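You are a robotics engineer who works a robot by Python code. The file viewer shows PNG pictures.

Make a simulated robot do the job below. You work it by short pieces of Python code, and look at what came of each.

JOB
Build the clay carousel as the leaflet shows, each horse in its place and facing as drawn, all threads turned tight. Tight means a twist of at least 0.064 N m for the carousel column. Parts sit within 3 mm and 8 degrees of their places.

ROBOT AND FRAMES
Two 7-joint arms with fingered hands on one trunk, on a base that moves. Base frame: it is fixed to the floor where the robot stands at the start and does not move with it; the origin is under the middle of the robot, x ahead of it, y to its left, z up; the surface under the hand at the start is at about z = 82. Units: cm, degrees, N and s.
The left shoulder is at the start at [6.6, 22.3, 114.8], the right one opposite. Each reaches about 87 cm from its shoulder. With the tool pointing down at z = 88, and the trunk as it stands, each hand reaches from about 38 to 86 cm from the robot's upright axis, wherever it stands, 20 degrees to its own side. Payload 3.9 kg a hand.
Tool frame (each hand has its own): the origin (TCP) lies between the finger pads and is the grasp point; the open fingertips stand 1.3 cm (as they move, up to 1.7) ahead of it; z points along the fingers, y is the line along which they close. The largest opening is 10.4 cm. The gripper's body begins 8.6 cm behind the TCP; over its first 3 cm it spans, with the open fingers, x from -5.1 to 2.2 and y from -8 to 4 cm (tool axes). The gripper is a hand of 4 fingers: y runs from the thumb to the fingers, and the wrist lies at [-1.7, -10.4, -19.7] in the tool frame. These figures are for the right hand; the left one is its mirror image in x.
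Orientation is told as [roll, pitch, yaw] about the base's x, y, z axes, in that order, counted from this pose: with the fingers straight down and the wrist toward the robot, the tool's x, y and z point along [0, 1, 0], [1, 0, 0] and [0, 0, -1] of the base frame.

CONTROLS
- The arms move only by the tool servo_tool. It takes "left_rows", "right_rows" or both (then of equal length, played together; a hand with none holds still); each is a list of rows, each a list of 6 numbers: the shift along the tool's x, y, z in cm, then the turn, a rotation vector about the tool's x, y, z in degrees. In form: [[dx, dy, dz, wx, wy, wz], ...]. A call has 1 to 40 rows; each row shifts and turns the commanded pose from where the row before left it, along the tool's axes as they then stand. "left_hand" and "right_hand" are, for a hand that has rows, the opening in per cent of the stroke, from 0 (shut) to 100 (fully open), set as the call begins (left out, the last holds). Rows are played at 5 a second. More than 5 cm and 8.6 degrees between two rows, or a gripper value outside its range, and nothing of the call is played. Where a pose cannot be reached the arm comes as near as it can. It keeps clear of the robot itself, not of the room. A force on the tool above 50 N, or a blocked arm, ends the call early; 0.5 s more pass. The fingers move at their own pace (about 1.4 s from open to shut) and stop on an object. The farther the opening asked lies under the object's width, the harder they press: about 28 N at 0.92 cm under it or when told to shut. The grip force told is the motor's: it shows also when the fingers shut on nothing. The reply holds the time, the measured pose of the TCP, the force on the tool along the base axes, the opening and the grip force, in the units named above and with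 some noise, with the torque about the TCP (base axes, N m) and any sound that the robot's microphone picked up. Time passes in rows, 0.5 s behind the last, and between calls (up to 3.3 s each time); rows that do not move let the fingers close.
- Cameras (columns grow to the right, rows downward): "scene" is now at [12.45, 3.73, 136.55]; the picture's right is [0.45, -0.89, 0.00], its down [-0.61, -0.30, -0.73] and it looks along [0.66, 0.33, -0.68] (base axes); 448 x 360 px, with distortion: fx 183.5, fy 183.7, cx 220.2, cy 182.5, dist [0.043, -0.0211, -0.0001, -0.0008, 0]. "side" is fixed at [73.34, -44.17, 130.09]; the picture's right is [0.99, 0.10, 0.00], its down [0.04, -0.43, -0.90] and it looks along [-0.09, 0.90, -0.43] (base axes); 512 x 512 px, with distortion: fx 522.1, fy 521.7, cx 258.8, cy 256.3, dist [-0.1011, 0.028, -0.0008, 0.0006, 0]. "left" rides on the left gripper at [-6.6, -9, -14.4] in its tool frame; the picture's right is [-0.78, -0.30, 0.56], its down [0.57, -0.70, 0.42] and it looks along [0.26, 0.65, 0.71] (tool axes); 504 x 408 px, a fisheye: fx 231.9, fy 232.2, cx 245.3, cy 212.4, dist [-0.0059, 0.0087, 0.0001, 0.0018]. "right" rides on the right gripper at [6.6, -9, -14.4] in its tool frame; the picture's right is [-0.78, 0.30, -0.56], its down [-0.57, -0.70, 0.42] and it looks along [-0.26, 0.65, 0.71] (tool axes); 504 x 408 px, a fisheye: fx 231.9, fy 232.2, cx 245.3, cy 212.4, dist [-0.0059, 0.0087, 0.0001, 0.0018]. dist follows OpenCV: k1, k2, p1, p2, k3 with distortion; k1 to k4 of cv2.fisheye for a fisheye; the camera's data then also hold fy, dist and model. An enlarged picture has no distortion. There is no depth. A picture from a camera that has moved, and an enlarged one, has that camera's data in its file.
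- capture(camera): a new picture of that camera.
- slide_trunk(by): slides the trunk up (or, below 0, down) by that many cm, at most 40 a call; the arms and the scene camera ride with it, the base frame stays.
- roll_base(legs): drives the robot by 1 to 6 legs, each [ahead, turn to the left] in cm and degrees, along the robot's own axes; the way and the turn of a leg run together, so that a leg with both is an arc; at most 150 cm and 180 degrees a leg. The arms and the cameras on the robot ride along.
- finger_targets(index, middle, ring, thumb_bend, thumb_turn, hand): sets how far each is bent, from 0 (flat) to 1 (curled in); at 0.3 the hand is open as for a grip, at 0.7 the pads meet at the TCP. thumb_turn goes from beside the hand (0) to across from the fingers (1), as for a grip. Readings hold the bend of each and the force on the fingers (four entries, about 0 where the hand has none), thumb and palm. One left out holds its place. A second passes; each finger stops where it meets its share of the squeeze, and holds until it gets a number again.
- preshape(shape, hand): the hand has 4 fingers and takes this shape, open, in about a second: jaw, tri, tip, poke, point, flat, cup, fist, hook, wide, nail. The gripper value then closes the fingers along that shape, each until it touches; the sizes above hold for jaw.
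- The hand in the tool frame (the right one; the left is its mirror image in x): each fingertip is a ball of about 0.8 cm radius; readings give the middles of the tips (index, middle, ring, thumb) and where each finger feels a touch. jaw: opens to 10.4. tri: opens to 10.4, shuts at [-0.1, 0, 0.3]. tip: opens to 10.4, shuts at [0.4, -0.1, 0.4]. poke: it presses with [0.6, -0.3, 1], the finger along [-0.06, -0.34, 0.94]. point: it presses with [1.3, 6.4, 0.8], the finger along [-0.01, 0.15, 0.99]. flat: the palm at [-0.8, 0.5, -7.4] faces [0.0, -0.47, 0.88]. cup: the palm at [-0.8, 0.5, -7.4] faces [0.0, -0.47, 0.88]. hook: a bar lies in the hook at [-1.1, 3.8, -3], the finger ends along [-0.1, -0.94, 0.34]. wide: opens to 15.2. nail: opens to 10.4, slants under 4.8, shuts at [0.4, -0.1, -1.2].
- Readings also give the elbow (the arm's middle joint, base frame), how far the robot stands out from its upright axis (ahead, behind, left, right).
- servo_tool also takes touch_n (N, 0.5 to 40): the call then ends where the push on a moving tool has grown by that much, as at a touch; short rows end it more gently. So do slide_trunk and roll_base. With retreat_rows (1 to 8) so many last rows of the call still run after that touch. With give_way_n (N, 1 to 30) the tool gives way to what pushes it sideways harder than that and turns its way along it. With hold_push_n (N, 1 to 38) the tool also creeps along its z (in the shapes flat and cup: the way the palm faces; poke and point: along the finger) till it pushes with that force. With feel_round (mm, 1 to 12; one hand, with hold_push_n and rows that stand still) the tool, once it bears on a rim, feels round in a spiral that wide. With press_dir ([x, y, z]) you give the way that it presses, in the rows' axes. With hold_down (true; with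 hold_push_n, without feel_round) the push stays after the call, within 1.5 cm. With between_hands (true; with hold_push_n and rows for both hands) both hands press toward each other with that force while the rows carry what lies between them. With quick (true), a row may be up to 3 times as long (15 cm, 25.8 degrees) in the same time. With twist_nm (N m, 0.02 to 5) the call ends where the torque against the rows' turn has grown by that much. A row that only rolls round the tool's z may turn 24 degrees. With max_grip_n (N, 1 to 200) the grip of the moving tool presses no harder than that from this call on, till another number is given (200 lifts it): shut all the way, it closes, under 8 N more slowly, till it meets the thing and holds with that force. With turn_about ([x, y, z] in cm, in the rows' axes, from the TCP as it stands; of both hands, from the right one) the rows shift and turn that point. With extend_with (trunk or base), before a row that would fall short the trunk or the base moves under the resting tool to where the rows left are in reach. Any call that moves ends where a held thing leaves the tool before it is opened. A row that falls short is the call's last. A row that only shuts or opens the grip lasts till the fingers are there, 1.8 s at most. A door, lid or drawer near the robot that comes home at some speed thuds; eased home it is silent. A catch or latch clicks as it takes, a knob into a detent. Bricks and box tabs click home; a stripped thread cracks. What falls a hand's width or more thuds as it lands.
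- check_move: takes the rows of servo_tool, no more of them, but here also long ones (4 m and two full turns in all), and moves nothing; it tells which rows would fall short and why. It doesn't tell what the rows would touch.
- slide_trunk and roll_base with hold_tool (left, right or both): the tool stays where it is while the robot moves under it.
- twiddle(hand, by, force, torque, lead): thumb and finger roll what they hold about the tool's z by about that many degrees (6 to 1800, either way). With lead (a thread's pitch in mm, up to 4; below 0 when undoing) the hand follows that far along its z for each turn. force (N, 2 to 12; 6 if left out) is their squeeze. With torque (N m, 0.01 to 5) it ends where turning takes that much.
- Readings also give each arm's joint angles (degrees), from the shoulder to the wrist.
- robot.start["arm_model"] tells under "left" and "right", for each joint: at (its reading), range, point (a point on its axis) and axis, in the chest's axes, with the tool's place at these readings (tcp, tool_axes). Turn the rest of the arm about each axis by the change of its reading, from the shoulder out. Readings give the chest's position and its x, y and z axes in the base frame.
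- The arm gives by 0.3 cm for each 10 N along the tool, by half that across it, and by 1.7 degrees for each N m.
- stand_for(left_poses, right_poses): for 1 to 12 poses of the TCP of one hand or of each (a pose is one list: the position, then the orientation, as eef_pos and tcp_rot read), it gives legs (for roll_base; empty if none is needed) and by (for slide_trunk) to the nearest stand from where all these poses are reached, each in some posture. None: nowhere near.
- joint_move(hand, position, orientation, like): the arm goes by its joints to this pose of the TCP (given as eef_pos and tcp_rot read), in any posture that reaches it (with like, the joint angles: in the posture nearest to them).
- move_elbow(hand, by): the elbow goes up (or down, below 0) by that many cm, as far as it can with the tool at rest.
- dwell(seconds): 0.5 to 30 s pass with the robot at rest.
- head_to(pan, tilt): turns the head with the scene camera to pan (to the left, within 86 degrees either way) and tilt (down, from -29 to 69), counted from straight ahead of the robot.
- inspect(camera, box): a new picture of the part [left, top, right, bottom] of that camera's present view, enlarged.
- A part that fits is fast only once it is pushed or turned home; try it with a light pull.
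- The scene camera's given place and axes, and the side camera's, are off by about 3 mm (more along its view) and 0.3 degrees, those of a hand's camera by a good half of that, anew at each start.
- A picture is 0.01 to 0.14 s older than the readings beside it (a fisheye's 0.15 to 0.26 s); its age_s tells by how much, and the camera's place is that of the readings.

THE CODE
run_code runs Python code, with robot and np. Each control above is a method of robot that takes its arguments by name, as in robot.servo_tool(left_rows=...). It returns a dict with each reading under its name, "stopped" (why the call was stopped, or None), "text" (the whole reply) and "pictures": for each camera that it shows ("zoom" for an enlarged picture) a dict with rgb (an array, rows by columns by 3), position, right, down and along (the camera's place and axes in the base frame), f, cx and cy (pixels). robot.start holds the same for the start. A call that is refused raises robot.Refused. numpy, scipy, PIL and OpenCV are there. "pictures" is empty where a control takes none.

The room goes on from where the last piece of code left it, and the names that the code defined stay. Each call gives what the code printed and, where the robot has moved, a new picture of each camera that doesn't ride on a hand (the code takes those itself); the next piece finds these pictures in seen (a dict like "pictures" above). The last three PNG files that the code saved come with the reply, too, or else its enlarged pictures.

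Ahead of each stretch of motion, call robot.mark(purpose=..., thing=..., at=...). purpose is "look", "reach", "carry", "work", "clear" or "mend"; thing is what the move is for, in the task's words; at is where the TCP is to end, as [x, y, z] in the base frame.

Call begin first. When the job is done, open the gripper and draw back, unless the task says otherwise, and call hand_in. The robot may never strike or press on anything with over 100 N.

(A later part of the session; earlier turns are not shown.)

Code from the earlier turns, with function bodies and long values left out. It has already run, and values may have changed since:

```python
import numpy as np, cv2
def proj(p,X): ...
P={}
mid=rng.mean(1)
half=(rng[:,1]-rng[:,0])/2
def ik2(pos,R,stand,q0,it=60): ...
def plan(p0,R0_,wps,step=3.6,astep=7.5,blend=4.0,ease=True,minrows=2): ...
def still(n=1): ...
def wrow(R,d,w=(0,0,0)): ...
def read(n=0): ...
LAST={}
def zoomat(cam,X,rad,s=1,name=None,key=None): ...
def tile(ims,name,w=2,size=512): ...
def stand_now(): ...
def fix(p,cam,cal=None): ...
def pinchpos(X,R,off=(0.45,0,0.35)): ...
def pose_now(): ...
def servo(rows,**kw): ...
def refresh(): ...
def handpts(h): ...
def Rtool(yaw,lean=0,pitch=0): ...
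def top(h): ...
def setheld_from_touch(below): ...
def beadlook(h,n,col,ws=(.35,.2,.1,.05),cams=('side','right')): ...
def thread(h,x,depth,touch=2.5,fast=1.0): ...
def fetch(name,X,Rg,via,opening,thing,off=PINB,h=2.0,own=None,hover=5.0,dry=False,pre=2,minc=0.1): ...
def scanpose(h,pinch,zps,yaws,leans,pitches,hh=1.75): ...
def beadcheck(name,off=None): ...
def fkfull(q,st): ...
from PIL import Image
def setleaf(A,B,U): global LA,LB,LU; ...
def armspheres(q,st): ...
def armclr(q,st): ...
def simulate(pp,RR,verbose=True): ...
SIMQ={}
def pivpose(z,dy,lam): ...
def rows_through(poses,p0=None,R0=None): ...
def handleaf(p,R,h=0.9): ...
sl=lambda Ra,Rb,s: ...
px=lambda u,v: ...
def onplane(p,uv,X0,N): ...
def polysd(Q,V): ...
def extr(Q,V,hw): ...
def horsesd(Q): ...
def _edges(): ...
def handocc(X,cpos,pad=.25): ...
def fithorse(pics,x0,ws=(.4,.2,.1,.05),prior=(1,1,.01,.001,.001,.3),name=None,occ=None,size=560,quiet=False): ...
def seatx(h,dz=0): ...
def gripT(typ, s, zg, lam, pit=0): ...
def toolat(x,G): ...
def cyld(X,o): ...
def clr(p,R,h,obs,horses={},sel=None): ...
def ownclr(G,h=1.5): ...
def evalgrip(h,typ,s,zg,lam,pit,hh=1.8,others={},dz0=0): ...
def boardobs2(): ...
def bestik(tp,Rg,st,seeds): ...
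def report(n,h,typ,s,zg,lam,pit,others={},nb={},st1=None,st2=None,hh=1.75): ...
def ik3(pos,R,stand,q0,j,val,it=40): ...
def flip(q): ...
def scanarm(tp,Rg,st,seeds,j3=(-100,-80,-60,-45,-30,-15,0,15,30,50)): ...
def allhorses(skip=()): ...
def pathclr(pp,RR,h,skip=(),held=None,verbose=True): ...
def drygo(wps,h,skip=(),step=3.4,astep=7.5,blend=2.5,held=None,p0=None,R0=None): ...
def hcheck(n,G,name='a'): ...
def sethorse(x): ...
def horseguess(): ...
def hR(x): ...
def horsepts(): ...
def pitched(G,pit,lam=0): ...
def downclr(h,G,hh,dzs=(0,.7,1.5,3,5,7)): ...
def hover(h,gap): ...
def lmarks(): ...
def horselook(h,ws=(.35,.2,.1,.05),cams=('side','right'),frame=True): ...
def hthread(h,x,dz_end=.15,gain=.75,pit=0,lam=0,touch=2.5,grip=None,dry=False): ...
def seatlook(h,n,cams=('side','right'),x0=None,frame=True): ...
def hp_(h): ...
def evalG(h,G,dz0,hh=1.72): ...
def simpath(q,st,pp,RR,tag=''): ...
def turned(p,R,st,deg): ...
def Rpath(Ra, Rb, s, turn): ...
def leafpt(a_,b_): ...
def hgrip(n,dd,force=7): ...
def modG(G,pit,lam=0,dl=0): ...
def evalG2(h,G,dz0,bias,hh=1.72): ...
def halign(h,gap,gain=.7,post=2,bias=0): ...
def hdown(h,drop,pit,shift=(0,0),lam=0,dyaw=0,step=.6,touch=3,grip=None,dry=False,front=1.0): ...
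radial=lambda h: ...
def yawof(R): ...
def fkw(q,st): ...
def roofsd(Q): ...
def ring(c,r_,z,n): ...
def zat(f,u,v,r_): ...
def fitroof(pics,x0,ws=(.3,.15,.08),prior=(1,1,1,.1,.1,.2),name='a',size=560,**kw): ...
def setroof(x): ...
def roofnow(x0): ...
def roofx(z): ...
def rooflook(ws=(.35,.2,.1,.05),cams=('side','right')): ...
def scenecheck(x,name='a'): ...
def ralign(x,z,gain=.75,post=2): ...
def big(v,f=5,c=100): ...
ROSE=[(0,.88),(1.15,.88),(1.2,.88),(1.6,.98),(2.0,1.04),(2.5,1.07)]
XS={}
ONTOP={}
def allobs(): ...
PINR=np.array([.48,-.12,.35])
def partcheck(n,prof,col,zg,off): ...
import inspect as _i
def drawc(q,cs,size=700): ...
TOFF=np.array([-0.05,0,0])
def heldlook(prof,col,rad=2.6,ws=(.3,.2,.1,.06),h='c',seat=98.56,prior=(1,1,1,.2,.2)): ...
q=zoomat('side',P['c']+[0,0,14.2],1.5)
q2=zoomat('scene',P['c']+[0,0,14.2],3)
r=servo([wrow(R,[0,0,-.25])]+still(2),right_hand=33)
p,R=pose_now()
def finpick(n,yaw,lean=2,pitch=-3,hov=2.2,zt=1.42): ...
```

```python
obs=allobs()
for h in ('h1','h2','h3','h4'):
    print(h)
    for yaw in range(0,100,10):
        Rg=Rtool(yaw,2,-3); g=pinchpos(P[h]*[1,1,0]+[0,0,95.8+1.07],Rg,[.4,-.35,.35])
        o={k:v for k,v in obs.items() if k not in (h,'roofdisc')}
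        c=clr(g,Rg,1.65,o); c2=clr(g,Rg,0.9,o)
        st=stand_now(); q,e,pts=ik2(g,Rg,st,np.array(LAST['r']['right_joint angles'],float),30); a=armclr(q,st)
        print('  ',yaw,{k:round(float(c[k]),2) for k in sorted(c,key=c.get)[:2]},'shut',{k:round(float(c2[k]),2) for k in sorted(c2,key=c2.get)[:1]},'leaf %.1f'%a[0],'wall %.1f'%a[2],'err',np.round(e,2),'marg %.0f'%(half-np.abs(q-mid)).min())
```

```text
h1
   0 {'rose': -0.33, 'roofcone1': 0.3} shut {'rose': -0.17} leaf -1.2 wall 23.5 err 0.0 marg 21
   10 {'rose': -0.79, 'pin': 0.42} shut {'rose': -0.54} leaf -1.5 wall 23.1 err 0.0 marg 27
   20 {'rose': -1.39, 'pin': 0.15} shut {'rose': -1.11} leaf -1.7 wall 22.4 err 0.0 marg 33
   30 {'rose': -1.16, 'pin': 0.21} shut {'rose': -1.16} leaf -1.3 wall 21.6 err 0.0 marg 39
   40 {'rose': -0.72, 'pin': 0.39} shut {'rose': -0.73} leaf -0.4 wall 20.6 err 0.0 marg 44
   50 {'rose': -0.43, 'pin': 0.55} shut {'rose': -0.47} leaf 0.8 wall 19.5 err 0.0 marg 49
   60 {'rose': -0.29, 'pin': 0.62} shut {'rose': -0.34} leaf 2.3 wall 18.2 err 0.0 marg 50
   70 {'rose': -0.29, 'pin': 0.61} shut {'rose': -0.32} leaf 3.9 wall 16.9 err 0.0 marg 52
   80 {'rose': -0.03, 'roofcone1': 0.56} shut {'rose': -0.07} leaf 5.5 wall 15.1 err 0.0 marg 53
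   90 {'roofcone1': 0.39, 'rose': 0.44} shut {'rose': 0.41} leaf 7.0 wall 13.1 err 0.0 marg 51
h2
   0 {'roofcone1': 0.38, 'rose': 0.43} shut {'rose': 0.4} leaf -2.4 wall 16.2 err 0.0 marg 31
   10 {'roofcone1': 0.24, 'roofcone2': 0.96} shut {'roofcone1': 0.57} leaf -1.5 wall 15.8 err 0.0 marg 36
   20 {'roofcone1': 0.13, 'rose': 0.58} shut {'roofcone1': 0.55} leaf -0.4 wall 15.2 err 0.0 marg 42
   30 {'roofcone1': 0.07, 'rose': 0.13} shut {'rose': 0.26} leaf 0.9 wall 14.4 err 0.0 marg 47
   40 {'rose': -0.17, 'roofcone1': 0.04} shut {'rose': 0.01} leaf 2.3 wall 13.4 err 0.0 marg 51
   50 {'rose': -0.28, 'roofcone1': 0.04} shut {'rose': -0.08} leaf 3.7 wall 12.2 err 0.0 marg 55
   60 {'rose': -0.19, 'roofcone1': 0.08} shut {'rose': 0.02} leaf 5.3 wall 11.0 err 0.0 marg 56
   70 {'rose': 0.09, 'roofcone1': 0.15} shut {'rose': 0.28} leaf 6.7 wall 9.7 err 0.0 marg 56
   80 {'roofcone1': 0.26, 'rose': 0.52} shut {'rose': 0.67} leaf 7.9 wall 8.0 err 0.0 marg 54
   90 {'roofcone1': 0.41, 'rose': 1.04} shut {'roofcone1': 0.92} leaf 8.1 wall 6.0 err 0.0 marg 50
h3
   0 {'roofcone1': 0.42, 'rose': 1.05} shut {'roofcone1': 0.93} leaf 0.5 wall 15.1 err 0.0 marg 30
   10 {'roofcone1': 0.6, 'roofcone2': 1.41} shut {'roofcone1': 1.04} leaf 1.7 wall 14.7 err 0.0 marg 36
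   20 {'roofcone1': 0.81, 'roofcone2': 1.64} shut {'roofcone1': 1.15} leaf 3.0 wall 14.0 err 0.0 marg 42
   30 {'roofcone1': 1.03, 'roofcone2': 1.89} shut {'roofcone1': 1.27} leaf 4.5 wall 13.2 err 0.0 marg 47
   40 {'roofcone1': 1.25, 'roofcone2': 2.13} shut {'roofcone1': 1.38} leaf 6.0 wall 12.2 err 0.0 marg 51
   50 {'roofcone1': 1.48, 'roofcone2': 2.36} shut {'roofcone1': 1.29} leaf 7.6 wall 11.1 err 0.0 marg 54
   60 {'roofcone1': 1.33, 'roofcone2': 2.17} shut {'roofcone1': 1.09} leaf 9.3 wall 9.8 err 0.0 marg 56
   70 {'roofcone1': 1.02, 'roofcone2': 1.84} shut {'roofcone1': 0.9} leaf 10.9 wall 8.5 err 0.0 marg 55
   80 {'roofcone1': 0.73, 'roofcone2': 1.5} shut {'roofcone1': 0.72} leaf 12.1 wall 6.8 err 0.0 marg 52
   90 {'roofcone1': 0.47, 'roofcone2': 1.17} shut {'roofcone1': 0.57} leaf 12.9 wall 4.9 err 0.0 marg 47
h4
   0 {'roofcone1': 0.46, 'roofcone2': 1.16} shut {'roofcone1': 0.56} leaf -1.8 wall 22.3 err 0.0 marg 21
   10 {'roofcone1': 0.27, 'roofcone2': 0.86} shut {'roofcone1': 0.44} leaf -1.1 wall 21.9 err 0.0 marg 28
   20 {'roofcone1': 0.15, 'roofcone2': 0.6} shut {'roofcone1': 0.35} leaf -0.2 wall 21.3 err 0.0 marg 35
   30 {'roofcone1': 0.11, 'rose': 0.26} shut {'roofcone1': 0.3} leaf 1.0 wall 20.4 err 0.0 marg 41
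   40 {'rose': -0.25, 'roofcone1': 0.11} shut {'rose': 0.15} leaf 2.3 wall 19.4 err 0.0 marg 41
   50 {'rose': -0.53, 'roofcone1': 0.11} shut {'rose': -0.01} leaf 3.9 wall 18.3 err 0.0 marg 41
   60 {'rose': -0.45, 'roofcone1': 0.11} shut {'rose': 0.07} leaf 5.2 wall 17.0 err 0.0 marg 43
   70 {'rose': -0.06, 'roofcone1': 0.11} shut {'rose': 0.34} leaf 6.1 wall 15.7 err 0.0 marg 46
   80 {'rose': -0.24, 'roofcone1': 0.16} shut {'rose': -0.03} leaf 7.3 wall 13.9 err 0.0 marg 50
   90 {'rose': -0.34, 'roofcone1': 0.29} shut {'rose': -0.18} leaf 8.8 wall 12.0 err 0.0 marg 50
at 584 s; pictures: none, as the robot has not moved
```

```python
from PIL import ImageDraw
def drawhand(q,p,R,h,size=800,extra=()):
    im=Image.fromarray(q['rgb']).resize((size,size*q['rgb'].shape[0]//q['rgb'].shape[1]),Image.LANCZOS); s=size/q['rgb'].shape[1]; D=ImageDraw.Draw(im)
    H=hp_(h); X=p+H[:,:3]@R.T; U=proj(q,X); z=(X-q['position'])@q['along']
    for (u,v),rr,zz in zip(U,H[:,3],z):
        u=(u+.5)*s; v=(v+.5)*s; k=rr*q['f']/zz*s; D.ellipse([u-k,v-k,u+k,v+k],outline='lime')
    return np.array(im)
p,R=pose_now(); r=robot.dwell(seconds=0.5) if False else None
print(read()[2].keys() if hasattr(read()[2],'keys') else '')
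print(np.c_[np.arange(len(hp_(1.65))),hp_(1.65)].round(2))
q=fix(zoomat('side',p+[0,0,3],7),'side'); q2=fix(zoomat('scene',p+[0,0,3],7),'scene')
tile([drawhand(q,p,R,1.7),drawhand(q2,p,R,1.7)],'a',size=800,w=2)
```

```text
dict_keys(['position', 'right', 'down', 'along', 'f', 'cx', 'cy', 'fy', 'dist', 'model', 'age_s', 'rgb'])
[[  0.     0.2   -3.    -9.5    1.5 ]
 [  1.     0.17  -3.06  -8.8    1.45]
 [  2.     0.13  -3.12  -8.1    1.4 ]
 [  3.     0.1   -3.18  -7.4    1.35]
 [  4.     0.07  -3.24  -6.7    1.3 ]
 [  5.     0.03  -3.3   -6.     1.25]
 [  6.     0.    -3.36  -5.3    1.35]
 [  7.     0.    -3.36  -5.3    1.35]
 [  8.     0.    -3.21  -4.73   1.17]
 [  9.     0.    -3.05  -4.16   1.13]
 [ 10.     0.    -2.9   -3.58   1.1 ]
 [ 11.     0.    -2.74  -3.01   1.07]
 [ 12.     0.    -2.58  -2.44   1.03]
 [ 13.     0.    -2.43  -1.87   1.15]
 [ 14.     0.    -2.43  -1.87   1.15]
 [ 15.     0.    -2.31  -1.52   0.98]
 [ 16.     0.    -2.18  -1.16   0.96]
 [ 17.     0.    -2.06  -0.81   0.94]
 [ 18.     0.    -1.94  -0.46   0.92]
 [ 19.     0.    -1.82  -0.1    0.9 ]
 [ 20.     0.    -1.7    0.25   0.88]
 [ 21.     1.25   3.3   -8.1    1.  ]
 [ 22.     1.22   3.34  -7.38   0.99]
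 [ 23.     1.18   3.38  -6.67   0.98]
 [ 24.     1.15   3.42  -5.95   0.97]
 [ 25.     1.12   3.46  -5.23   0.95]
 [ 26.     1.08   3.5   -4.52   0.94]
 [ 27.     1.05   3.54  -3.8    0.93]
 [ 28.     1.05   3.54  -3.8    0.93]
 [ 29.     1.03   3.36  -3.37   0.92]
 [ 30.     1.     3.18  -2.93   0.91]
 [ 31.     0.98   3.    -2.5    0.9 ]
 [ 32.     0.95   2.82  -2.07   0.9 ]
 [ 33.     0.92   2.64  -1.63   0.89]
 [ 34.     0.9    2.46  -1.2    0.88]
 [ 35.     0.9    2.46  -1.2    0.88]
 [ 36.     0.88   2.32  -0.94   0.86]
 [ 37.     0.87   2.18  -0.68   0.84]
 [ 38.     0.85   2.03  -0.42   0.82]
 [ 39.     0.83   1.89  -0.15   0.8 ]
 [ 40.     0.82   1.74   0.11   0.78]
 [ 41.     0.8    1.6    0.37   0.76]
 [ 42.    -1.1    3.4   -8.1    1.  ]
 [ 43.    -1.1    3.28  -7.32   0.98]
 [ 44.    -1.1    3.17  -6.53   0.96]
 [ 45.    -1.1    3.05  -5.75   0.94]
 [ 46.    -1.1    2.93  -4.97   0.92]
 [ 47.    -1.1    2.82  -4.18   0.9 ]
 [ 48.    -1.1    2.7   -3.4    0.88]
 [ 49.    -1.1    3.    -3.3    0.88]
 [ 50.    -1.1    2.48  -3.2    0.88]
 [ 51.    -1.1    1.97  -3.1    0.87]
 [ 52.    -1.1    1.45  -3.     0.86]
 [ 53.    -1.1    0.93  -2.9    0.86]
 [ 54.    -1.1    0.42  -2.8    0.86]
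 [ 55.    -1.1   -0.1   -2.7    0.85]
 [ 56.    -1.1   -0.3   -2.7    0.85]
 [ 57.    -1.1   -0.29  -3.03   0.84]
 [ 58.    -1.1   -0.28  -3.37   0.82]
 [ 59.    -1.1   -0.28  -3.7    0.8 ]
 [ 60.    -1.1   -0.27  -4.03   0.79]
 [ 61.    -1.1   -0.26  -4.37   0.78]
 [ 62.    -1.1   -0.25  -4.7    0.76]
 [ 63.    -3.3    2.9   -8.     1.  ]
 [ 64.    -3.27   2.82  -7.24   0.98]
 [ 65.    -3.23   2.73  -6.48   0.97]
 [ 66.    -3.2    2.65  -5.72   0.95]
 [ 67.    -3.17   2.57  -4.97   0.93]
 [ 68.    -3.13   2.48  -4.21   0.92]
 [ 69.    -3.1    2.4   -3.45   0.9 ]
 [ 70.    -3.1    2.7   -3.35   0.9 ]
 [ 71.    -3.08   2.2   -3.32   0.9 ]
 [ 72.    -3.07   1.7   -3.3    0.89]
 [ 73.    -3.05   1.2   -3.28   0.88]
 [ 74.    -3.03   0.7   -3.25   0.88]
 [ 75.    -3.02   0.2   -3.22   0.88]
 [ 76.    -3.    -0.3   -3.2    0.87]
 [ 77.    -3.    -0.5   -3.2    0.87]
 [ 78.    -3.    -0.5   -3.58   0.85]
 [ 79.    -3.    -0.5   -3.97   0.83]
 [ 80.    -3.    -0.5   -4.35   0.82]
 [ 81.    -3.    -0.5   -4.73   0.8 ]
 [ 82.    -3.    -0.5   -5.12   0.78]
 [ 83.    -3.    -0.5   -5.5    0.76]
 [ 84.    -3.2   -5.07 -11.79   1.25]
 [ 85.    -3.2   -4.06 -11.25   1.25]
 [ 86.    -3.2   -3.05 -10.71   1.25]
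 [ 87.    -3.2   -2.04 -10.17   1.25]
 [ 88.    -3.2   -1.02  -9.63   1.25]
 [ 89.    -3.2   -0.01  -9.09   1.25]
 [ 90.    -3.2    1.    -8.55   1.25]
 [ 91.    -3.2    2.01  -8.01   1.25]
 [ 92.    -3.2    3.02  -7.47   1.25]
 [ 93.    -2.12  -5.07 -11.79   1.25]
 [ 94.    -2.12  -4.06 -11.25   1.25]
 [ 95.    -2.12  -3.05 -10.71   1.25]
 [ 96.    -2.12  -2.04 -10.17   1.25]
 [ 97.    -2.12  -1.02  -9.63   1.25]
 [ 98.    -2.12  -0.01  -9.09   1.25]
 [ 99.    -2.12   1.    -8.55   1.25]
 [100.    -2.12   2.01  -8.01   1.25]
 [101.    -2.12   3.02  -7.47   1.25]
 [102.    -1.05  -5.07 -11.79   1.25]
 [103.    -1.05  -4.06 -11.25   1.25]
 [104.    -1.05  -3.05 -10.71   1.25]
 [105.    -1.05  -2.04 -10.17   1.25]
 [106.    -1.05  -1.02  -9.63   1.25]
 [107.    -1.05  -0.01  -9.09   1.25]
 [108.    -1.05   1.    -8.55   1.25]
 [109.    -1.05   2.01  -8.01   1.25]
 [110.    -1.05   3.02  -7.47   1.25]
 [111.     0.03  -5.07 -11.79   1.25]
 [112.     0.03  -4.06 -11.25   1.25]
 [113.     0.03  -3.05 -10.71   1.25]
 [114.     0.03  -2.04 -10.17   1.25]
 [115.     0.03  -1.02  -9.63   1.25]
 [116.     0.03  -0.01  -9.09   1.25]
 [117.     0.03   1.    -8.55   1.25]
 [118.     0.03   2.01  -8.01   1.25]
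 [119.     0.03   3.02  -7.47   1.25]
 [120.     1.1   -5.07 -11.79   1.25]
 [121.     1.1   -4.06 -11.25   1.25]
 [122.     1.1   -3.05 -10.71   1.25]
 [123.     1.1   -2.04 -10.17   1.25]
 [124.     1.1   -1.02  -9.63   1.25]
 [125.     1.1   -0.01  -9.09   1.25]
 [126.     1.1    1.    -8.55   1.25]
 [127.     1.1    2.01  -8.01   1.25]
 [128.     1.1    3.02  -7.47   1.25]]
at 584 s; pictures: a.png
```

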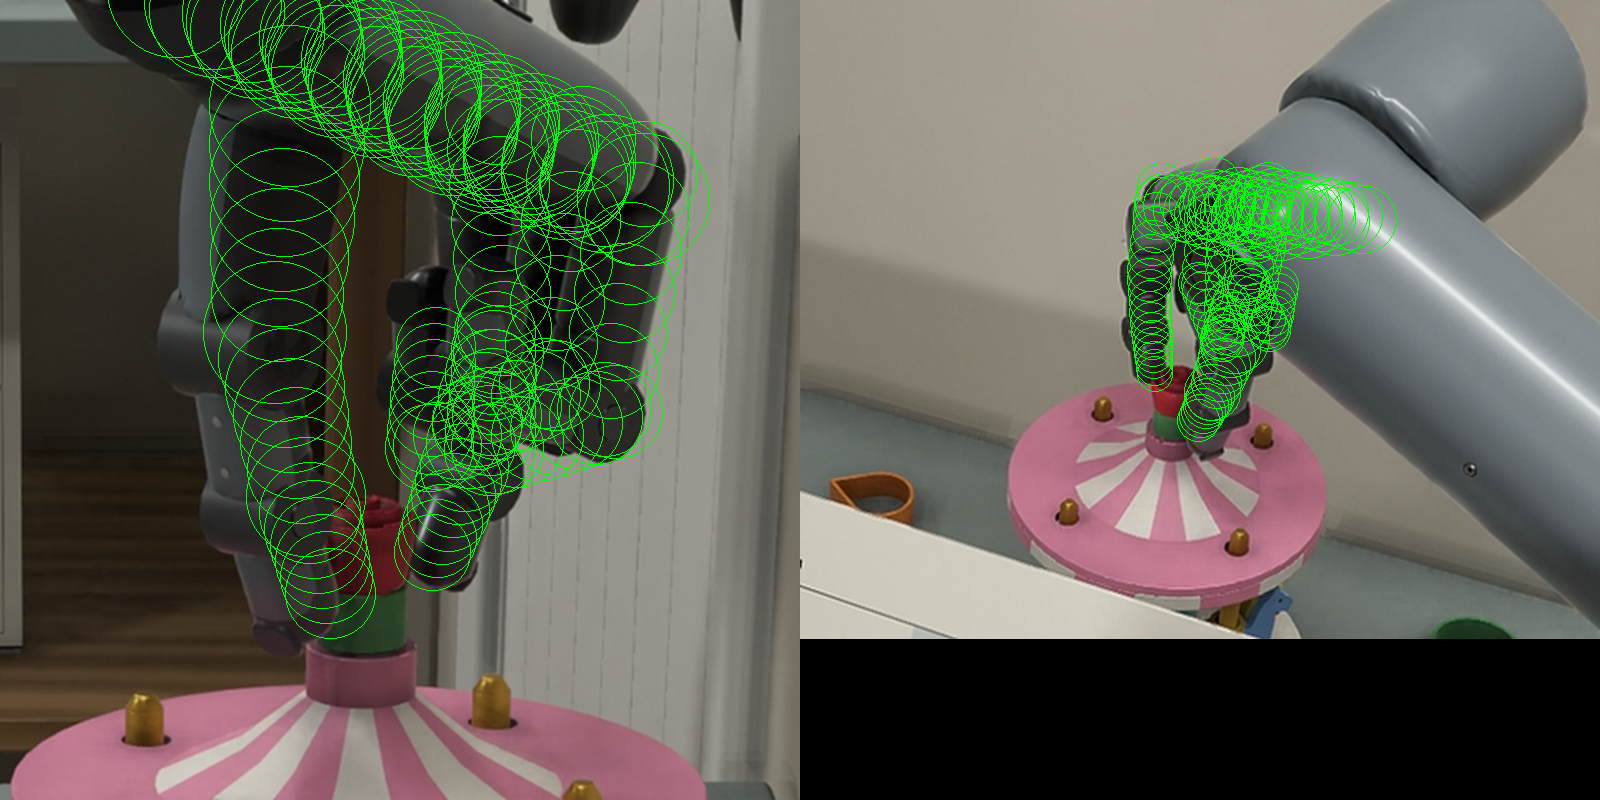

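```python
print(LAST['r']['trunk travel left (down, up)'], stand_now())
# roof cone profile from the side picture
q=fix(zoomat('side',P['c']+[0,0,12.5],7),'side')
CONE=[(4.1,95.68),(3.3,96.0),(2.5,96.42),(1.7,96.95),(1.1,97.45)]
cs=[(np.r_[P['c'][:2]+TOFF[:2],z],rr,'cyan') for rr,z in CONE]+[(np.r_[P['c'][:2]+TOFF[:2],101.22],1.07,'yellow'),(np.r_[P['c'][:2]+TOFF[:2],101.57],.35,'yellow')]
Image.fromarray(drawc(q,cs,1100)).save('a.png')
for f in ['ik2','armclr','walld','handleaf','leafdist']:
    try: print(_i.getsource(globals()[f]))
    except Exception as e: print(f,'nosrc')
```

```text
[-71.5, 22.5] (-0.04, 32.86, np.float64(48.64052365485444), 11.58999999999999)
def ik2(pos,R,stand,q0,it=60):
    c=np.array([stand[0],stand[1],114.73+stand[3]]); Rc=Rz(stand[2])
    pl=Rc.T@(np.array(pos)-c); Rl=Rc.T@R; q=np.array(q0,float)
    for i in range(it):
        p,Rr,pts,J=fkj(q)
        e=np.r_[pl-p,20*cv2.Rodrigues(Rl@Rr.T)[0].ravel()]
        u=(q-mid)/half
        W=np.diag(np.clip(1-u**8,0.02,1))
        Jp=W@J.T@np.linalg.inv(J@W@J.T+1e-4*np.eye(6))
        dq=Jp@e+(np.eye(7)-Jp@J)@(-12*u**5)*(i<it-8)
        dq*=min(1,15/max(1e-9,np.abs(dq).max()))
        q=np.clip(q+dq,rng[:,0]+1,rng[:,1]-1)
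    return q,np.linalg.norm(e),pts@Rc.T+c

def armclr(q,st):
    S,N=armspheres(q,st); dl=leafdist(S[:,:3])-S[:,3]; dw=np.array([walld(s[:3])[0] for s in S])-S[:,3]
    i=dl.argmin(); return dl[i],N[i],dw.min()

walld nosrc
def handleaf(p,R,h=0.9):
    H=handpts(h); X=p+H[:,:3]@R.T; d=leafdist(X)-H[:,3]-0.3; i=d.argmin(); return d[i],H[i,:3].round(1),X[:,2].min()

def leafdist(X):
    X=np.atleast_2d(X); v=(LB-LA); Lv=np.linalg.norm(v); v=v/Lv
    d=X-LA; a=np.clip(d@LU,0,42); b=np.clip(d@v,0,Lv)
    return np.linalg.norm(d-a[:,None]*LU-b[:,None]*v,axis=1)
at 584 s; pictures: a.png
```

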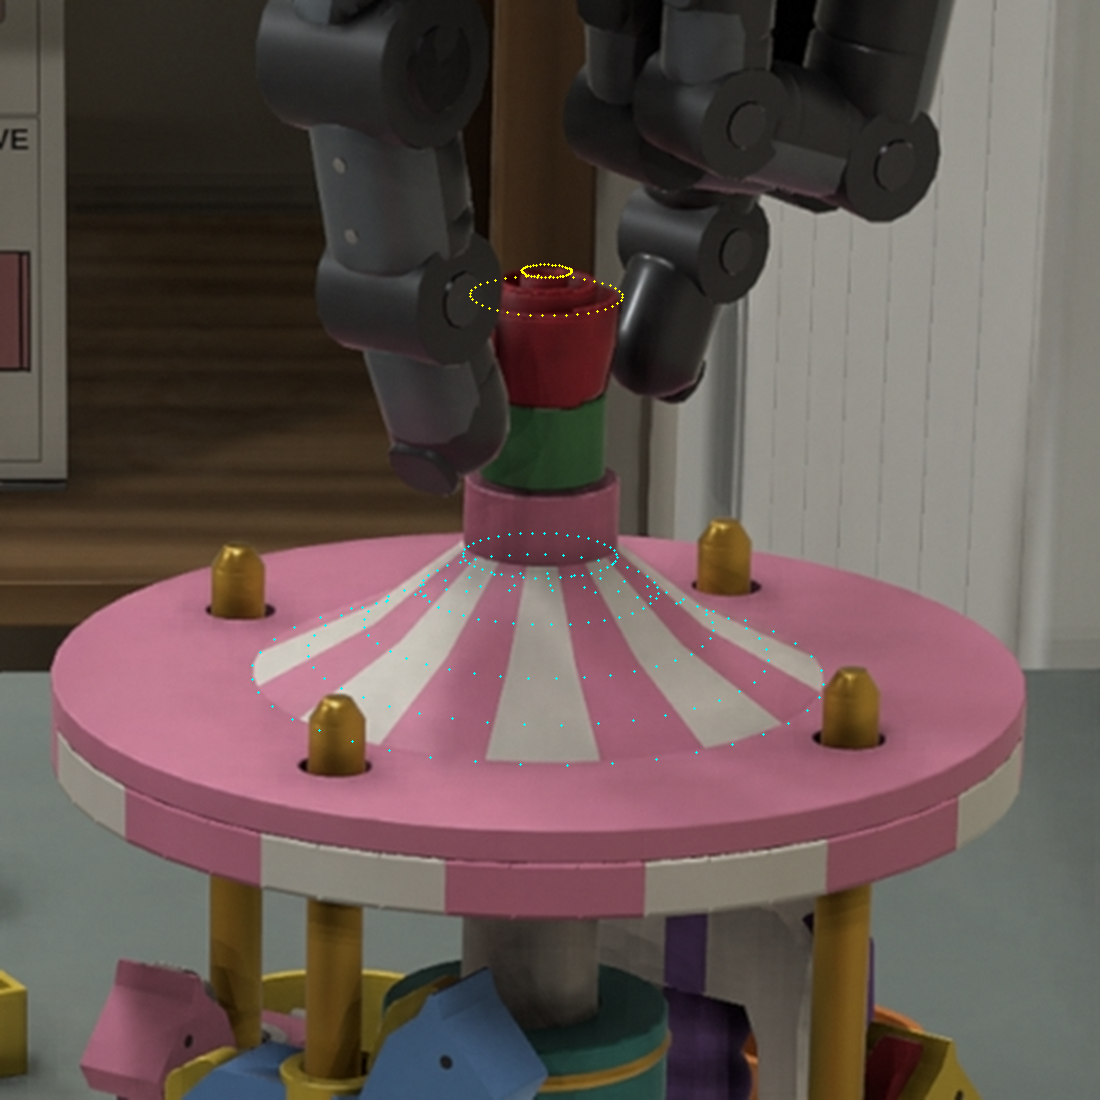

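```python
c=robot.capture(camera='side'); print(c['right_fingertips'])
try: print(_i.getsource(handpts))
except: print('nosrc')
p,R=pose_now()
q=fix(zoomat('side',p+[0,0,2.5],5),'side'); q2=fix(zoomat('scene',p+[0,0,2.5],5),'scene')
tile([drawhand(q,p,R,2.55,900),drawhand(q2,p,R,2.55,900)],'a',size=900,w=2)
print(hp_(2.55)[[6,13,20,27,34,41,48,55,62,69,76,83]].round(2))
print(hp_(1.4)[[6,13,20,27,34,41,48,55,62,69,76,83]].round(2))
```

```text
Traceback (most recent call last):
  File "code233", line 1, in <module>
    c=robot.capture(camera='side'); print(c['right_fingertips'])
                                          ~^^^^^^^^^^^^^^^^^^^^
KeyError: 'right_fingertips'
at 584 s; pictures: none, as the robot has not moved
```

```python
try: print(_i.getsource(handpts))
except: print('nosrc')
p,R=pose_now()
q=fix(zoomat('side',p+[0,0,2.5],5),'side'); q2=fix(zoomat('scene',p+[0,0,2.5],5),'scene')
tile([drawhand(q,p,R,2.55,900),drawhand(q2,p,R,2.55,900)],'a',size=900,w=2)
print(hp_(2.55)[[6,13,20,27,34,41,48,55,62,69,76,83]].round(2))
print(hp_(1.4)[[6,13,20,27,34,41,48,55,62,69,76,83]].round(2))
```

```text
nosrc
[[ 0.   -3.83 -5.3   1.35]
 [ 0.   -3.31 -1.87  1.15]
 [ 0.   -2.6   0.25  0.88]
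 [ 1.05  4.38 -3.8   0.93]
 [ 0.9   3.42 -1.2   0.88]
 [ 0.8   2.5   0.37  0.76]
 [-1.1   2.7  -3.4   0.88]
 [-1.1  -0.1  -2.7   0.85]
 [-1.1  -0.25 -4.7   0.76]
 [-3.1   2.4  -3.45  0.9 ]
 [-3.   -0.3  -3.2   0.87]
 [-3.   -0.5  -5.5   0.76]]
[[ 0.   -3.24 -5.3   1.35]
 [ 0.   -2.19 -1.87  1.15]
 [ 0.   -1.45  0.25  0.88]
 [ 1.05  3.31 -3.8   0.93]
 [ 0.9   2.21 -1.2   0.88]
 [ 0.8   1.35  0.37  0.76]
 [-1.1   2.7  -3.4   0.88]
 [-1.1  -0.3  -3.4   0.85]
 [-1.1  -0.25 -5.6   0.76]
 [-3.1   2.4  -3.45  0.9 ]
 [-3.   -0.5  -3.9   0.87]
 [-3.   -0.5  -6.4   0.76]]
at 584 s; pictures: a.png
```

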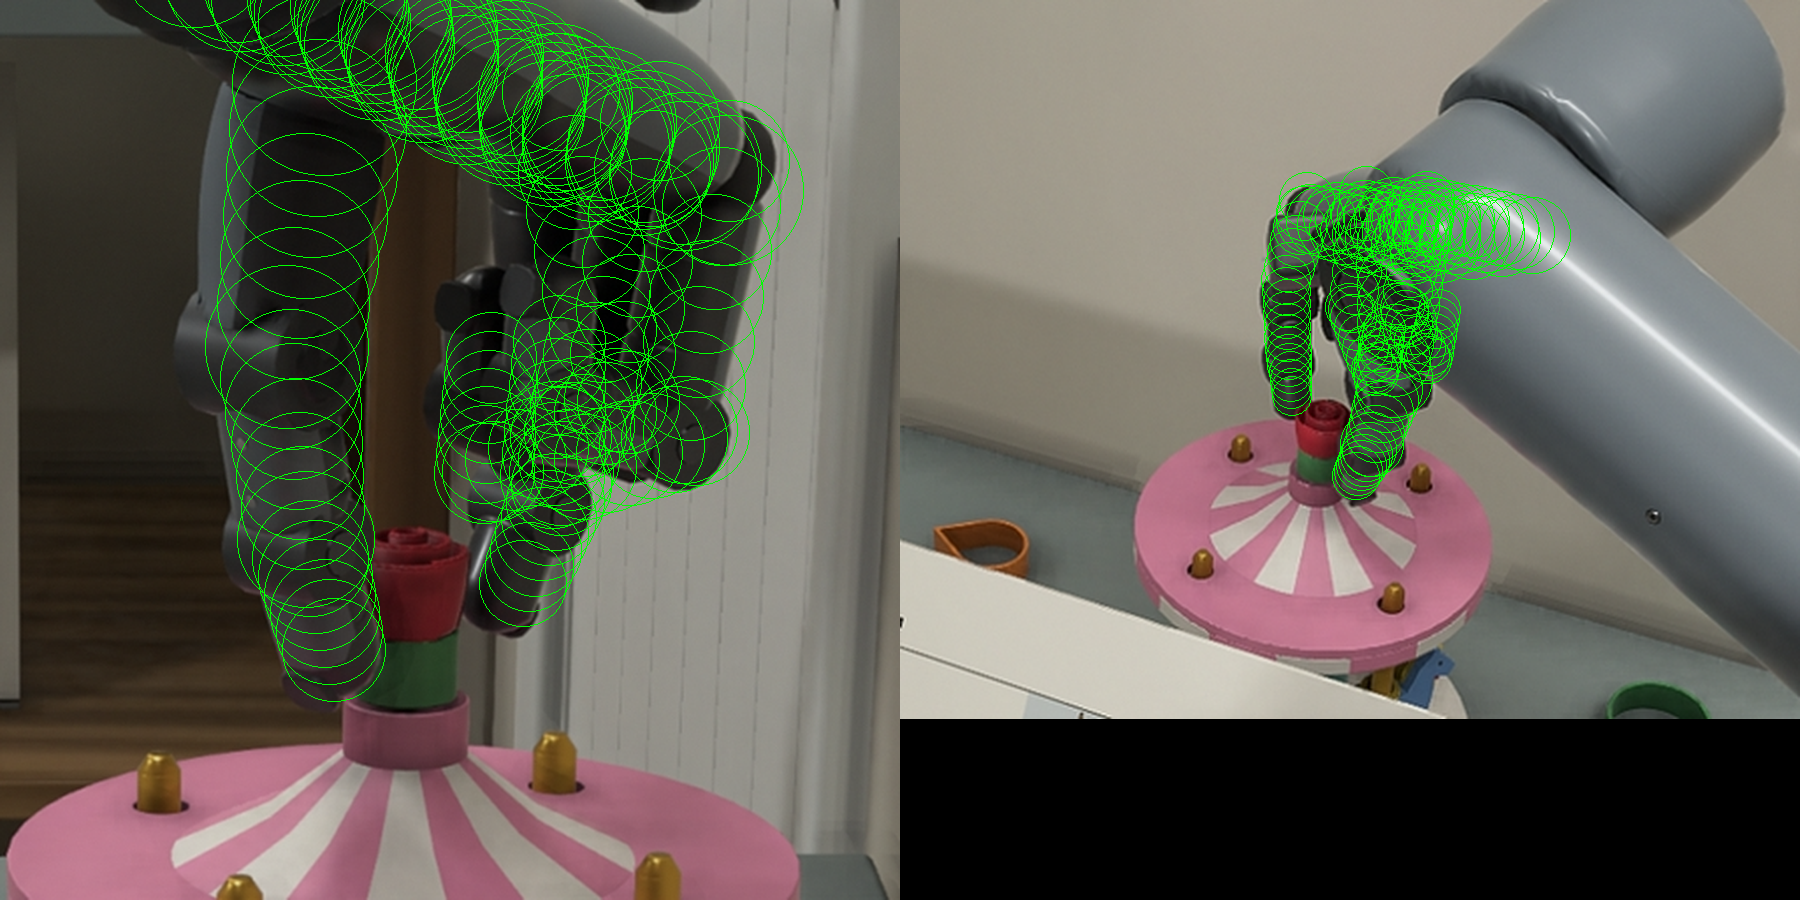

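```python
def finhand(op=0.0):
    H=hp_(1.4).copy()
    w=np.clip((H[:21,2]+9.5)/9.75,0,1); H[:21,1]-=(0.3+op)*w**.7
    w=np.clip((H[21:42,2]+8.1)/8.5,0,1); H[21:42,1]+=(-0.3+op)*w**.7; H[41,2]=.48
    H[[6,7],3]+=.3; H[[13,14],3]+=.25; H[[27,28,34,35],3]+=.2
    H[[48,49,69,70],3]+=.15; H[[55,56,76,77],3]+=.15; H[49:63,2]+=.3*op; H[70:84,2]+=.3*op
    nail=np.array([[0,-2.25-op,.9,.4],[.8,1.5+op,1.0,.3]])
    return np.r_[H,nail]
PROFR=np.array([(7.0,94.3),(7.0,95.68),(4.1,95.68),(3.3,96.1),(2.5,96.57),(1.7,97.12),(1.1,97.62),(1.1,98.56),(.9,98.6),(.9,99.9),(1.07,101.22),(.35,101.57),(0,101.57)])
def revd(X,prof=PROFR):
    Q=np.c_[np.linalg.norm(X[:,:2]-P['c'][:2]-TOFF[:2],axis=1),X[:,2]]; A=prof[:-1]; B=prof[1:]; v=B-A
    t=np.clip(((Q[:,None]-A)*v).sum(2)/(v*v).sum(1),0,1); D=Q[:,None]-(A+t[...,None]*v); dist=np.linalg.norm(D,axis=2); i=dist.argmin(1); k=np.arange(len(Q))
    inside=(Q[:,1]<np.interp(Q[:,0],[0,.35,1.07,1.1,1.101,1.7,2.5,3.3,4.1,7,7.01],[101.57,101.57,101.22,98.56,97.62,97.12,96.57,96.1,95.68,95.68,0]))
    return dist[k,i]*np.where(inside,-1,1),i
FOFF=np.array([.42,-.35,.38])
def finclr(g,Rg):
    out=[]
    for op in (0,.55):
        H=finhand(op); X=g+H[:,:3]@Rg.T; d,i=revd(X); d=d-H[:,3]
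        hi=H[:,2]<-.9
        out.append((d[hi].min(),d[~hi].min()))
    o=np.array(out); return o[:,0].min(),o[:,1].min()
st=stand_now(); q0=np.array(LAST['r']['right_joint angles'],float)
RES={}
for h in ('h1','h2','h3','h4'):
    RES[h]=[]
    for yaw in range(-20,135,10):
        for lean in (-20,-15,-10,-5,2,8,14,20):
            for pitch in (-9,-4,1):
                Rg=Rtool(yaw,lean,pitch); g=pinchpos(P[h]*[1,1,0]+TOFF+[0,0,95.83+1.02],Rg,FOFF)
                a,b=finclr(g,Rg)
                if a<.35: continue
                q,e,pts=ik2(g,Rg,st,q0,20); ac=armclr(q,st)
                RES[h].append((yaw,lean,pitch,a,b,ac[0],ac[2],e,(half-np.abs(q-mid)).min()))
    A=np.array(RES[h]); ok=A[(A[:,5]>2)&(A[:,6]>3.5)&(A[:,7]<.05)&(A[:,8]>8)]
    sc=np.minimum(ok[:,3],1.0)+2*np.minimum(ok[:,4],.2)-.02*np.abs(ok[:,1]-2)-.05*np.abs(ok[:,2]+4)
    print(h,'yaw lean pitch | body tips leaf wall err marg'); print(ok[np.argsort(-sc)[:8]].round(2))
```

```text
h1 yaw lean pitch | body tips leaf wall err marg
[[ 90.   -10.     1.     1.03   0.15   4.35  17.11   0.    52.33]
 [ 90.   -15.    -4.     1.07   0.07   2.79  18.65   0.    48.21]
 [100.     2.     1.     1.04   0.02   7.67  11.28   0.    43.88]
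 [ 90.    -5.     1.     0.79   0.18   5.56  15.36   0.    50.32]
 [ 90.     2.     1.     0.58   0.21   6.77  12.95   0.    47.17]
 [100.    -5.     1.     1.27   0.04   6.77  13.69   0.    48.43]
 [ 90.   -15.     1.     1.33   0.13   2.92  18.65   0.    50.2 ]
 [100.   -10.     1.     1.42   0.06   5.79  15.43   0.    51.59]]
h2 yaw lean pitch | body tips leaf wall err marg
[[110.    -5.    -4.     1.36   0.12   8.26   4.61   0.    42.41]
 [120.   -10.    -4.     1.48   0.16   8.45   4.32   0.    39.78]
 [100.     2.     1.     1.45   0.16   7.82   4.3    0.    34.16]
 [120.   -15.    -4.     1.02   0.21   8.9    5.78   0.    46.58]
 [130.   -15.    -4.     1.61   0.21   8.66   3.92   0.    35.94]
 [110.   -10.    -4.     0.91   0.16   8.63   6.16   0.    48.56]
 [110.    -5.     1.     1.46   0.18   7.89   5.04   0.    41.19]
 [130.   -20.    -4.     1.17   0.27   9.13   5.21   0.    43.83]]
h3 yaw lean pitch | body tips leaf wall err marg
[[20.    2.    1.    1.6   0.22  3.84 13.05  0.   39.42]
 [30.    2.    1.    1.6   0.22  5.15 12.27  0.   43.94]
 [40.    2.    1.    1.6   0.22  6.54 11.35  0.   47.6 ]
 [50.    2.    1.    1.6   0.22  8.03 10.31  0.   50.21]
 [60.    2.    1.    1.6   0.22  9.44  9.2   0.   51.31]
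 [70.    2.    1.    1.6   0.22 10.74  8.04  0.   50.67]
 [80.    2.    1.    1.51  0.22 11.74  6.44  0.   48.28]
 [40.    2.   -4.    1.57  0.07  5.65 12.46  0.   51.74]]
h4 yaw lean pitch | body tips leaf wall err marg
[[130.   -20.    -4.     0.87   0.27  12.7   11.13   0.    46.67]
 [ 30.    14.    -4.     0.99  -0.12   2.12  19.53   0.    39.18]
 [130.   -15.    -4.     0.44   0.21  13.01   9.77   0.    41.5 ]
 [ 30.    20.    -4.     1.13  -0.09   2.63  18.97   0.    39.12]
 [130.   -20.     1.     0.84   0.12  11.65  12.28   0.    47.74]
 [120.   -20.    -4.     0.42   0.27  10.67  13.2    0.    50.53]
 [130.   -20.    -9.     0.93   0.07  13.67  10.     0.    44.81]
 [130.   -15.     1.     0.46   0.13  12.13  10.85   0.    42.34]]
at 584 s; pictures: none, as the robot has not moved
```

```python
h='h4'; L=[]
for yaw in list(range(-30,35,5))+list(range(120,185,10)):
    for lean in (-20,-15,-10,-5,2,8,14):
        pitch=-1
        Rg=Rtool(yaw,lean,pitch); g=pinchpos(P[h]*[1,1,0]+TOFF+[0,0,95.83+1.02],Rg,FOFF)
        a,b=finclr(g,Rg)
        if a<.6: continue
        q=q0.copy()
        for s in (.33,.66,1):
            q,e,pts=ik2(g,Rtool(45+(yaw-45)*s,lean,pitch),st,q,14)
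        ac=armclr(q,st)
        st2=(st[0],st[1],st[2],st[3]+10); q2=q0.copy()
        for s in (.33,.66,1):
            q2,e2,pts2=ik2(g,Rtool(45+(yaw-45)*s,lean,pitch),st2,q2,14)
        ac2=armclr(q2,st2)
        L.append((yaw,lean,a,b,ac[0],ac[2],e,(half-np.abs(q-mid)).min(),pts[3][2],ac2[0],e2))
np.set_printoptions(linewidth=200,suppress=True)
print('yaw lean | body tips leaf wall err marg elbz | leaf(+10) err'); print(np.array(L).round(2))
```

```text
yaw lean | body tips leaf wall err marg elbz | leaf(+10) err
[[-30.   -20.     1.43   0.19  -2.51  17.49   0.     4.58 109.85   1.76   0.  ]
 [-30.   -15.     1.5    0.2   -2.6   18.14   0.     3.68 108.21   1.24   0.  ]
 [-30.   -10.     1.56   0.23  -2.69  18.85   0.     4.02 106.89   0.85   0.  ]
 [-30.    -5.     1.62   0.25  -2.62  19.59   0.     3.66 106.06   0.51   0.  ]
 [-30.     2.     1.68   0.19  -2.4   20.68   0.     4.59 106.06   0.15   0.  ]
 [-30.     8.     1.64   0.15  -2.08  21.67   0.     8.09 104.94  -0.16   0.  ]
 [-30.    14.     1.57   0.12  -1.73  22.68   0.    12.38 103.64  -0.57   0.  ]
 [-25.   -20.     1.38   0.19  -2.86  18.76   0.     3.18 108.85   1.33   0.  ]
 [-25.   -15.     1.5    0.2   -2.89  19.34   0.     1.95 107.89   0.98   0.  ]
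 [-25.   -10.     1.56   0.23  -2.79  19.96   0.     2.37 107.2    0.69   0.  ]
 [-25.    -5.     1.62   0.25  -2.61  20.61   0.     3.06 107.73   0.45   0.  ]
 [-25.     2.     1.68   0.19  -2.34  21.57   0.     6.69 106.46   0.16   0.  ]
 [-25.     8.     1.64   0.15  -2.    22.44   0.    10.52 105.16  -0.13   0.  ]
 [-25.    14.     1.57   0.12  -1.71  23.32   0.    15.   103.81  -0.5    0.  ]
 [-20.   -20.     1.27   0.19  -2.93  19.46   0.     1.53 108.75   0.98   0.  ]
 [-20.   -15.     1.4    0.2   -2.77  20.05   0.     1.33 109.     0.78   0.  ]
 [-20.   -10.     1.52   0.23  -2.48  20.64   0.     2.95 109.07   0.59   0.  ]
 [-20.    -5.     1.62   0.25  -2.39  21.24   0.     5.28 108.16   0.42   0.  ]
 [-20.     2.     1.68   0.19  -2.27  22.07   0.     9.22 106.68   0.17   0.  ]
 [-20.     8.     1.64   0.15  -1.97  22.76   0.    13.23 105.35  -0.09   0.  ]
 [-20.    14.     1.57   0.12  -1.72  23.44   0.    17.85 103.99  -0.44   0.  ]
 [-15.   -20.     1.16   0.19  -2.62  19.96   0.     1.46 110.18   0.72   0.  ]
 [-15.   -15.     1.29   0.2   -2.12  20.44   0.     3.13 110.14   0.63   0.  ]
 [-15.   -10.     1.42   0.23  -2.18  20.93   0.     5.29 109.29   0.53   0.  ]
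 [-15.    -5.     1.53   0.25  -2.23  21.42   0.     7.81 108.3    0.41   0.  ]
 [-15.     2.     1.66   0.19  -2.08  22.1    0.    11.97 106.84   0.2    0.  ]
 [-15.     8.     1.64   0.15  -1.9   22.67   0.    16.13 105.55  -0.05   0.  ]
 [-15.    14.     1.57   0.12  -1.76  23.22   0.    20.85 104.21  -0.4    0.  ]
 [-10.   -20.     0.98   0.19  -2.24  20.41   0.     3.45 110.73   0.53   0.  ]
 [-10.   -15.     1.19   0.2   -2.1   20.79   0.     5.44 110.11   0.54   0.  ]
 [-10.   -10.     1.31   0.23  -2.02  21.16   0.     7.8  109.3    0.5    0.  ]
 [-10.    -5.     1.43   0.25  -1.92  21.54   0.    10.5  108.38   0.41   0.  ]
 [-10.     2.     1.57   0.19  -1.92  22.07   0.    14.86 107.     0.24   0.  ]
 [-10.     8.     1.64   0.15  -1.86  22.52   0.    19.16 105.75  -0.     0.  ]
 [-10.    14.     1.57   0.12  -1.81  22.95   0.    23.97 104.46  -0.35   0.  ]
 [ -5.   -20.     0.64   0.19  -2.11  20.82   0.     5.71 110.63   0.38   0.  ]
 [ -5.   -15.     1.08   0.2   -1.86  21.09   0.     7.91 110.02   0.47   0.  ]
 [ -5.   -10.     1.21   0.23  -1.75  21.35   0.    10.45 109.29   0.49   0.  ]
 [ -5.    -5.     1.33   0.25  -1.72  21.62   0.    13.32 108.45   0.44   0.  ]
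 [ -5.     2.     1.48   0.19  -1.57  21.99   0.    17.88 107.17   0.28   0.  ]
 [ -5.     8.     1.58   0.15  -1.55  22.3    0.    22.28 105.99   0.05   0.  ]
 [ -5.    14.     1.57   0.12  -1.61  22.61   0.    27.15 104.75  -0.31   0.  ]
 [  0.   -15.     0.74   0.18  -1.83  21.34   0.    10.54 109.95   0.44   0.  ]
 [  0.   -10.     1.1    0.21  -1.63  21.49   0.    13.25 109.29   0.5    0.  ]
 [  0.    -5.     1.23   0.23  -1.43  21.65   0.    16.27 108.54   0.48   0.  ]
 [  0.     2.     1.38   0.19  -1.34  21.86   0.    20.98 107.35   0.34   0.  ]
 [  0.     8.     1.49   0.15  -1.31  22.04   0.    25.47 106.25   0.09   0.  ]
 [  0.    14.     1.57   0.12  -1.37  22.21   0.    30.36 105.08  -0.27   0.  ]
 [  5.   -10.     0.79   0.13  -1.29  21.58   0.    16.16 109.32   0.53   0.  ]
 [  5.    -5.     1.11   0.14  -1.16  21.62   0.    19.31 108.65   0.53   0.  ]
 [  5.     2.     1.27   0.15  -0.93  21.67   0.    24.14 107.55   0.42   0.  ]
 [  5.     8.     1.37   0.16  -0.86  21.71   0.    28.67 106.53   0.26   0.  ]
 [  5.    14.     1.47   0.12  -0.87  21.75   0.    33.55 105.46  -0.04   0.  ]
 [ 10.    -5.     0.82   0.05  -0.85  21.54   0.    22.42 108.78   0.6    0.  ]
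 [ 10.     2.     1.14   0.06  -0.58  21.43   0.    27.32 107.78   0.53   0.  ]
 [ 10.     8.     1.26   0.07  -0.37  21.34   0.    31.84 106.81   0.43   0.  ]
 [ 10.    14.     1.35   0.09  -0.17  21.25   0.    36.61 105.79   0.36   0.  ]
 [ 15.     2.     1.02  -0.03  -0.16  21.14   0.    30.46 107.97   0.81   0.  ]
 [ 15.     8.     1.14  -0.02   0.13  20.91   0.    34.9  107.08   0.79   0.  ]
 [ 15.    14.     1.24   0.     0.46  20.69   0.    39.52 106.15   0.87   0.  ]
 [ 20.     2.     0.71  -0.12   0.38  20.81   0.    33.53 108.18   1.07   0.  ]
 [ 20.     8.     1.01  -0.1    0.79  20.44   0.    37.82 107.37   1.33   0.  ]
 [ 20.    14.     1.12  -0.08   1.24  20.09   0.    39.73 106.52   1.57   0.  ]
 [ 25.     8.     0.83  -0.19   1.52  19.93   0.    40.58 107.68   1.9    0.  ]
 [ 25.    14.     1.    -0.16   2.11  19.45   0.    40.01 106.92   2.38   0.  ]
 [ 30.    14.     0.88  -0.23   3.02  18.78   0.    40.53 107.35   3.28   0.  ]
 [130.   -20.     0.85   0.19  12.51  11.82   0.    51.42 116.12  12.51   0.  ]
 [140.   -20.     1.28   0.19  13.62   9.94   0.    43.63 116.17  14.93   0.  ]
 [140.   -15.     0.84   0.2   13.51   8.72   0.    37.47 115.99  14.84   0.  ]
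 [150.   -20.     1.39   0.19  14.1    8.17   0.    35.48 116.44  15.44   0.  ]
 [150.   -15.     0.93   0.2   13.7    7.16   0.    30.21 116.63  15.     0.  ]
 [160.   -20.     1.37   0.19  14.14   6.55   0.    27.62 117.1   15.42   0.  ]
 [160.   -15.     0.91   0.2   13.48   5.79   0.    23.25 117.59  14.74   0.  ]
 [170.   -20.     1.43   0.19  13.67   5.15   0.    20.21 118.11  14.72   0.  ]
 [170.   -15.     1.01   0.2   12.54   4.66   0.    16.81 118.86  13.58   0.  ]
 [170.   -10.     0.62   0.23  11.48   4.18   0.    13.64 119.85  13.19   0.72]
 [180.   -20.     1.43   0.19  12.46   4.     0.    13.48 119.52  13.22   0.51]
 [180.   -15.     1.21   0.19  11.52   3.8    0.    11.03 120.44  13.01   1.14]
 [180.   -10.     0.9    0.17  10.38   3.62   0.     8.54 121.65  13.13   1.86]
 [180.    -5.     0.65   0.15   9.07   3.77   0.41   5.16 123.74  12.88   2.45]]
at 584 s; pictures: none, as the robot has not moved
```

```python
def fclr(g,Rg,op,skip=()):
    H=finhand(op); X=g+H[:,:3]@Rg.T
    o={k:(cyld(X,v)-H[:,3]).min() for k,v in allobs().items() if k not in skip and not k.startswith('roof') and k not in ('rose','hub','pin','col')}
    d,i=revd(X); d=d-H[:,3]; hi=H[:,2]<-.9; o['roof/rose body']=d[hi].min(); o['roof tips']=d[~hi].min()
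    return o
def shw(c,n=4): return {k:round(float(c[k]),2) for k in sorted(c,key=c.get)[:n]}
def finpick(n,yaw,lean,pitch,hov=2.2,zc=1.05):
    Rg=Rtool(yaw,lean,pitch); X=XS[n][:3]*[1,1,0]+[0,0,82.9]
    g=pinchpos(X+[0,0,zc],Rg,[.48,-.15,.38]); return g,g+[0,0,hov],Rg
for n,lean,pitch,yaws in (('finA',-8,-4,(50,60,70,80,90)),('finB',-19,-6,(55,70,85,100)),('finC',-5,-3,(15,25,35,45,55)),('finD',-7,-3,(15,25,35,45,55))):
    for yaw in yaws:
        g,gh,Rg=finpick(n,yaw,lean,pitch); p,R=pose_now()
        rows,pp,RR=plan(p,R,[(p+[0,0,4],R),(np.array([g[0],g[1]+6,97]),Rg),(g,Rg)],3.4,7.5,2.5)
        s=simulate(pp,RR,False); q=SIMQ['q']; ac=armclr(q,st); e=ik2(g,Rg,st,q,8)[1]
        print(n,yaw,shw(fclr(g,Rg,.7,(n,)),3),'sim %.1f wall %.1f err %.2f marg %.0f'%(s,ac[2],e,(half-np.abs(q-mid)).min()),q.round())
```

```text
finA 50 {'board': 0.0, 'cuppole3': 1.17, 'peg3': 1.24} sim 5.0 wall 17.2 err 0.00 marg 45 [-20.  52.   7.  99.  47. -41.  -4.]
finA 60 {'board': 0.0, 'peg3': 1.23, 'cuppole3': 1.51} sim 5.0 wall 16.2 err 0.00 marg 47 [-18.  53.   9.  97.  62. -42. -23.]
finA 70 {'board': 0.0, 'peg3': 1.37, 'cuppole3': 1.85} sim 5.0 wall 15.0 err 0.00 marg 50 [-16.  54.  11.  93.  74. -47. -41.]
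finA 80 {'board': 0.0, 'peg3': 1.64, 'cuppole3': 2.18} sim 5.0 wall 13.8 err 0.00 marg 54 [-12.  54.  12.  88.  83. -54. -57.]
finA 90 {'board': 0.0, 'peg3': 2.01, 'cuppole4': 2.07} sim 5.0 wall 12.4 err 0.00 marg 53 [ -8.  54.  12.  82.  89. -62. -70.]
finB 55 {'board': 0.03, 'peg3': 12.33, 'peg2': 14.44} sim 5.0 wall 37.4 err 0.00 marg 4 [-62.  39.  13. 127.  24. -21.  -4.]
finB 70 {'board': 0.03, 'peg3': 12.22, 'peg2': 14.27} sim 5.0 wall 36.0 err 0.00 marg 5 [-61.  39.  22. 127.  66. -28. -50.]
finB 85 {'board': 0.03, 'peg3': 12.35, 'peg2': 14.16} sim 5.0 wall 34.2 err 0.00 marg 11 [-55.  36.  29. 122.  87. -45. -78.]
finB 100 {'board': 0.03, 'peg3': 12.7, 'peg2': 14.3} sim 5.0 wall 32.1 err 0.00 marg 17 [-49.  36.  33. 115.  95. -61. -94.]
finC 15 {'board': 0.02, 'finD': 2.31, 'cupcol': 4.72} sim 5.0 wall 15.2 err 0.00 marg 44 [-22.  48.  19.  87.  36. -44.  18.]
finC 25 {'board': 0.02, 'finD': 1.91, 'cupcol': 4.26} sim 5.0 wall 14.7 err 0.00 marg 44 [-22.  49.  21.  85.  48. -43.   0.]
finC 35 {'board': 0.02, 'finD': 1.5, 'cupcol': 3.82} sim 5.0 wall 14.1 err 0.00 marg 45 [-21.  50.  23.  82.  61. -44. -18.]
finC 45 {'board': 0.02, 'finD': 1.09, 'cupcol': 3.41} sim 5.0 wall 13.2 err 0.00 marg 48 [-18.  52.  25.  78.  72. -49. -36.]
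finC 55 {'board': 0.02, 'finD': 0.68, 'cupcol': 3.05} sim 5.0 wall 12.2 err 0.00 marg 52 [-14.  53.  27.  71.  81. -55. -52.]
finD 15 {'board': 0.04, 'finC': 2.33, 'cupcol': 8.45} sim 5.0 wall 15.0 err 0.00 marg 44 [-22.  48.  22.  83.  39. -43.  12.]
finD 25 {'board': 0.04, 'finC': 1.9, 'cupcol': 7.99} sim 5.0 wall 14.6 err 0.00 marg 44 [-22.  50.  24.  81.  52. -42.  -6.]
finD 35 {'board': 0.04, 'finC': 1.45, 'cupcol': 7.56} sim 5.0 wall 14.0 err 0.00 marg 45 [-21.  51.  26.  78.  65. -44. -25.]
finD 45 {'board': 0.04, 'finC': 1.01, 'cupcol': 7.08} sim 5.0 wall 13.3 err 0.00 marg 48 [-18.  52.  28.  73.  75. -50. -44.]
finD 55 {'board': 0.04, 'finC': 0.6, 'cupcol': 6.68} sim 5.0 wall 12.3 err 0.00 marg 52 [-14.  54.  29.  66.  83. -56. -60.]
at 584 s; pictures: none, as the robot has not moved
```

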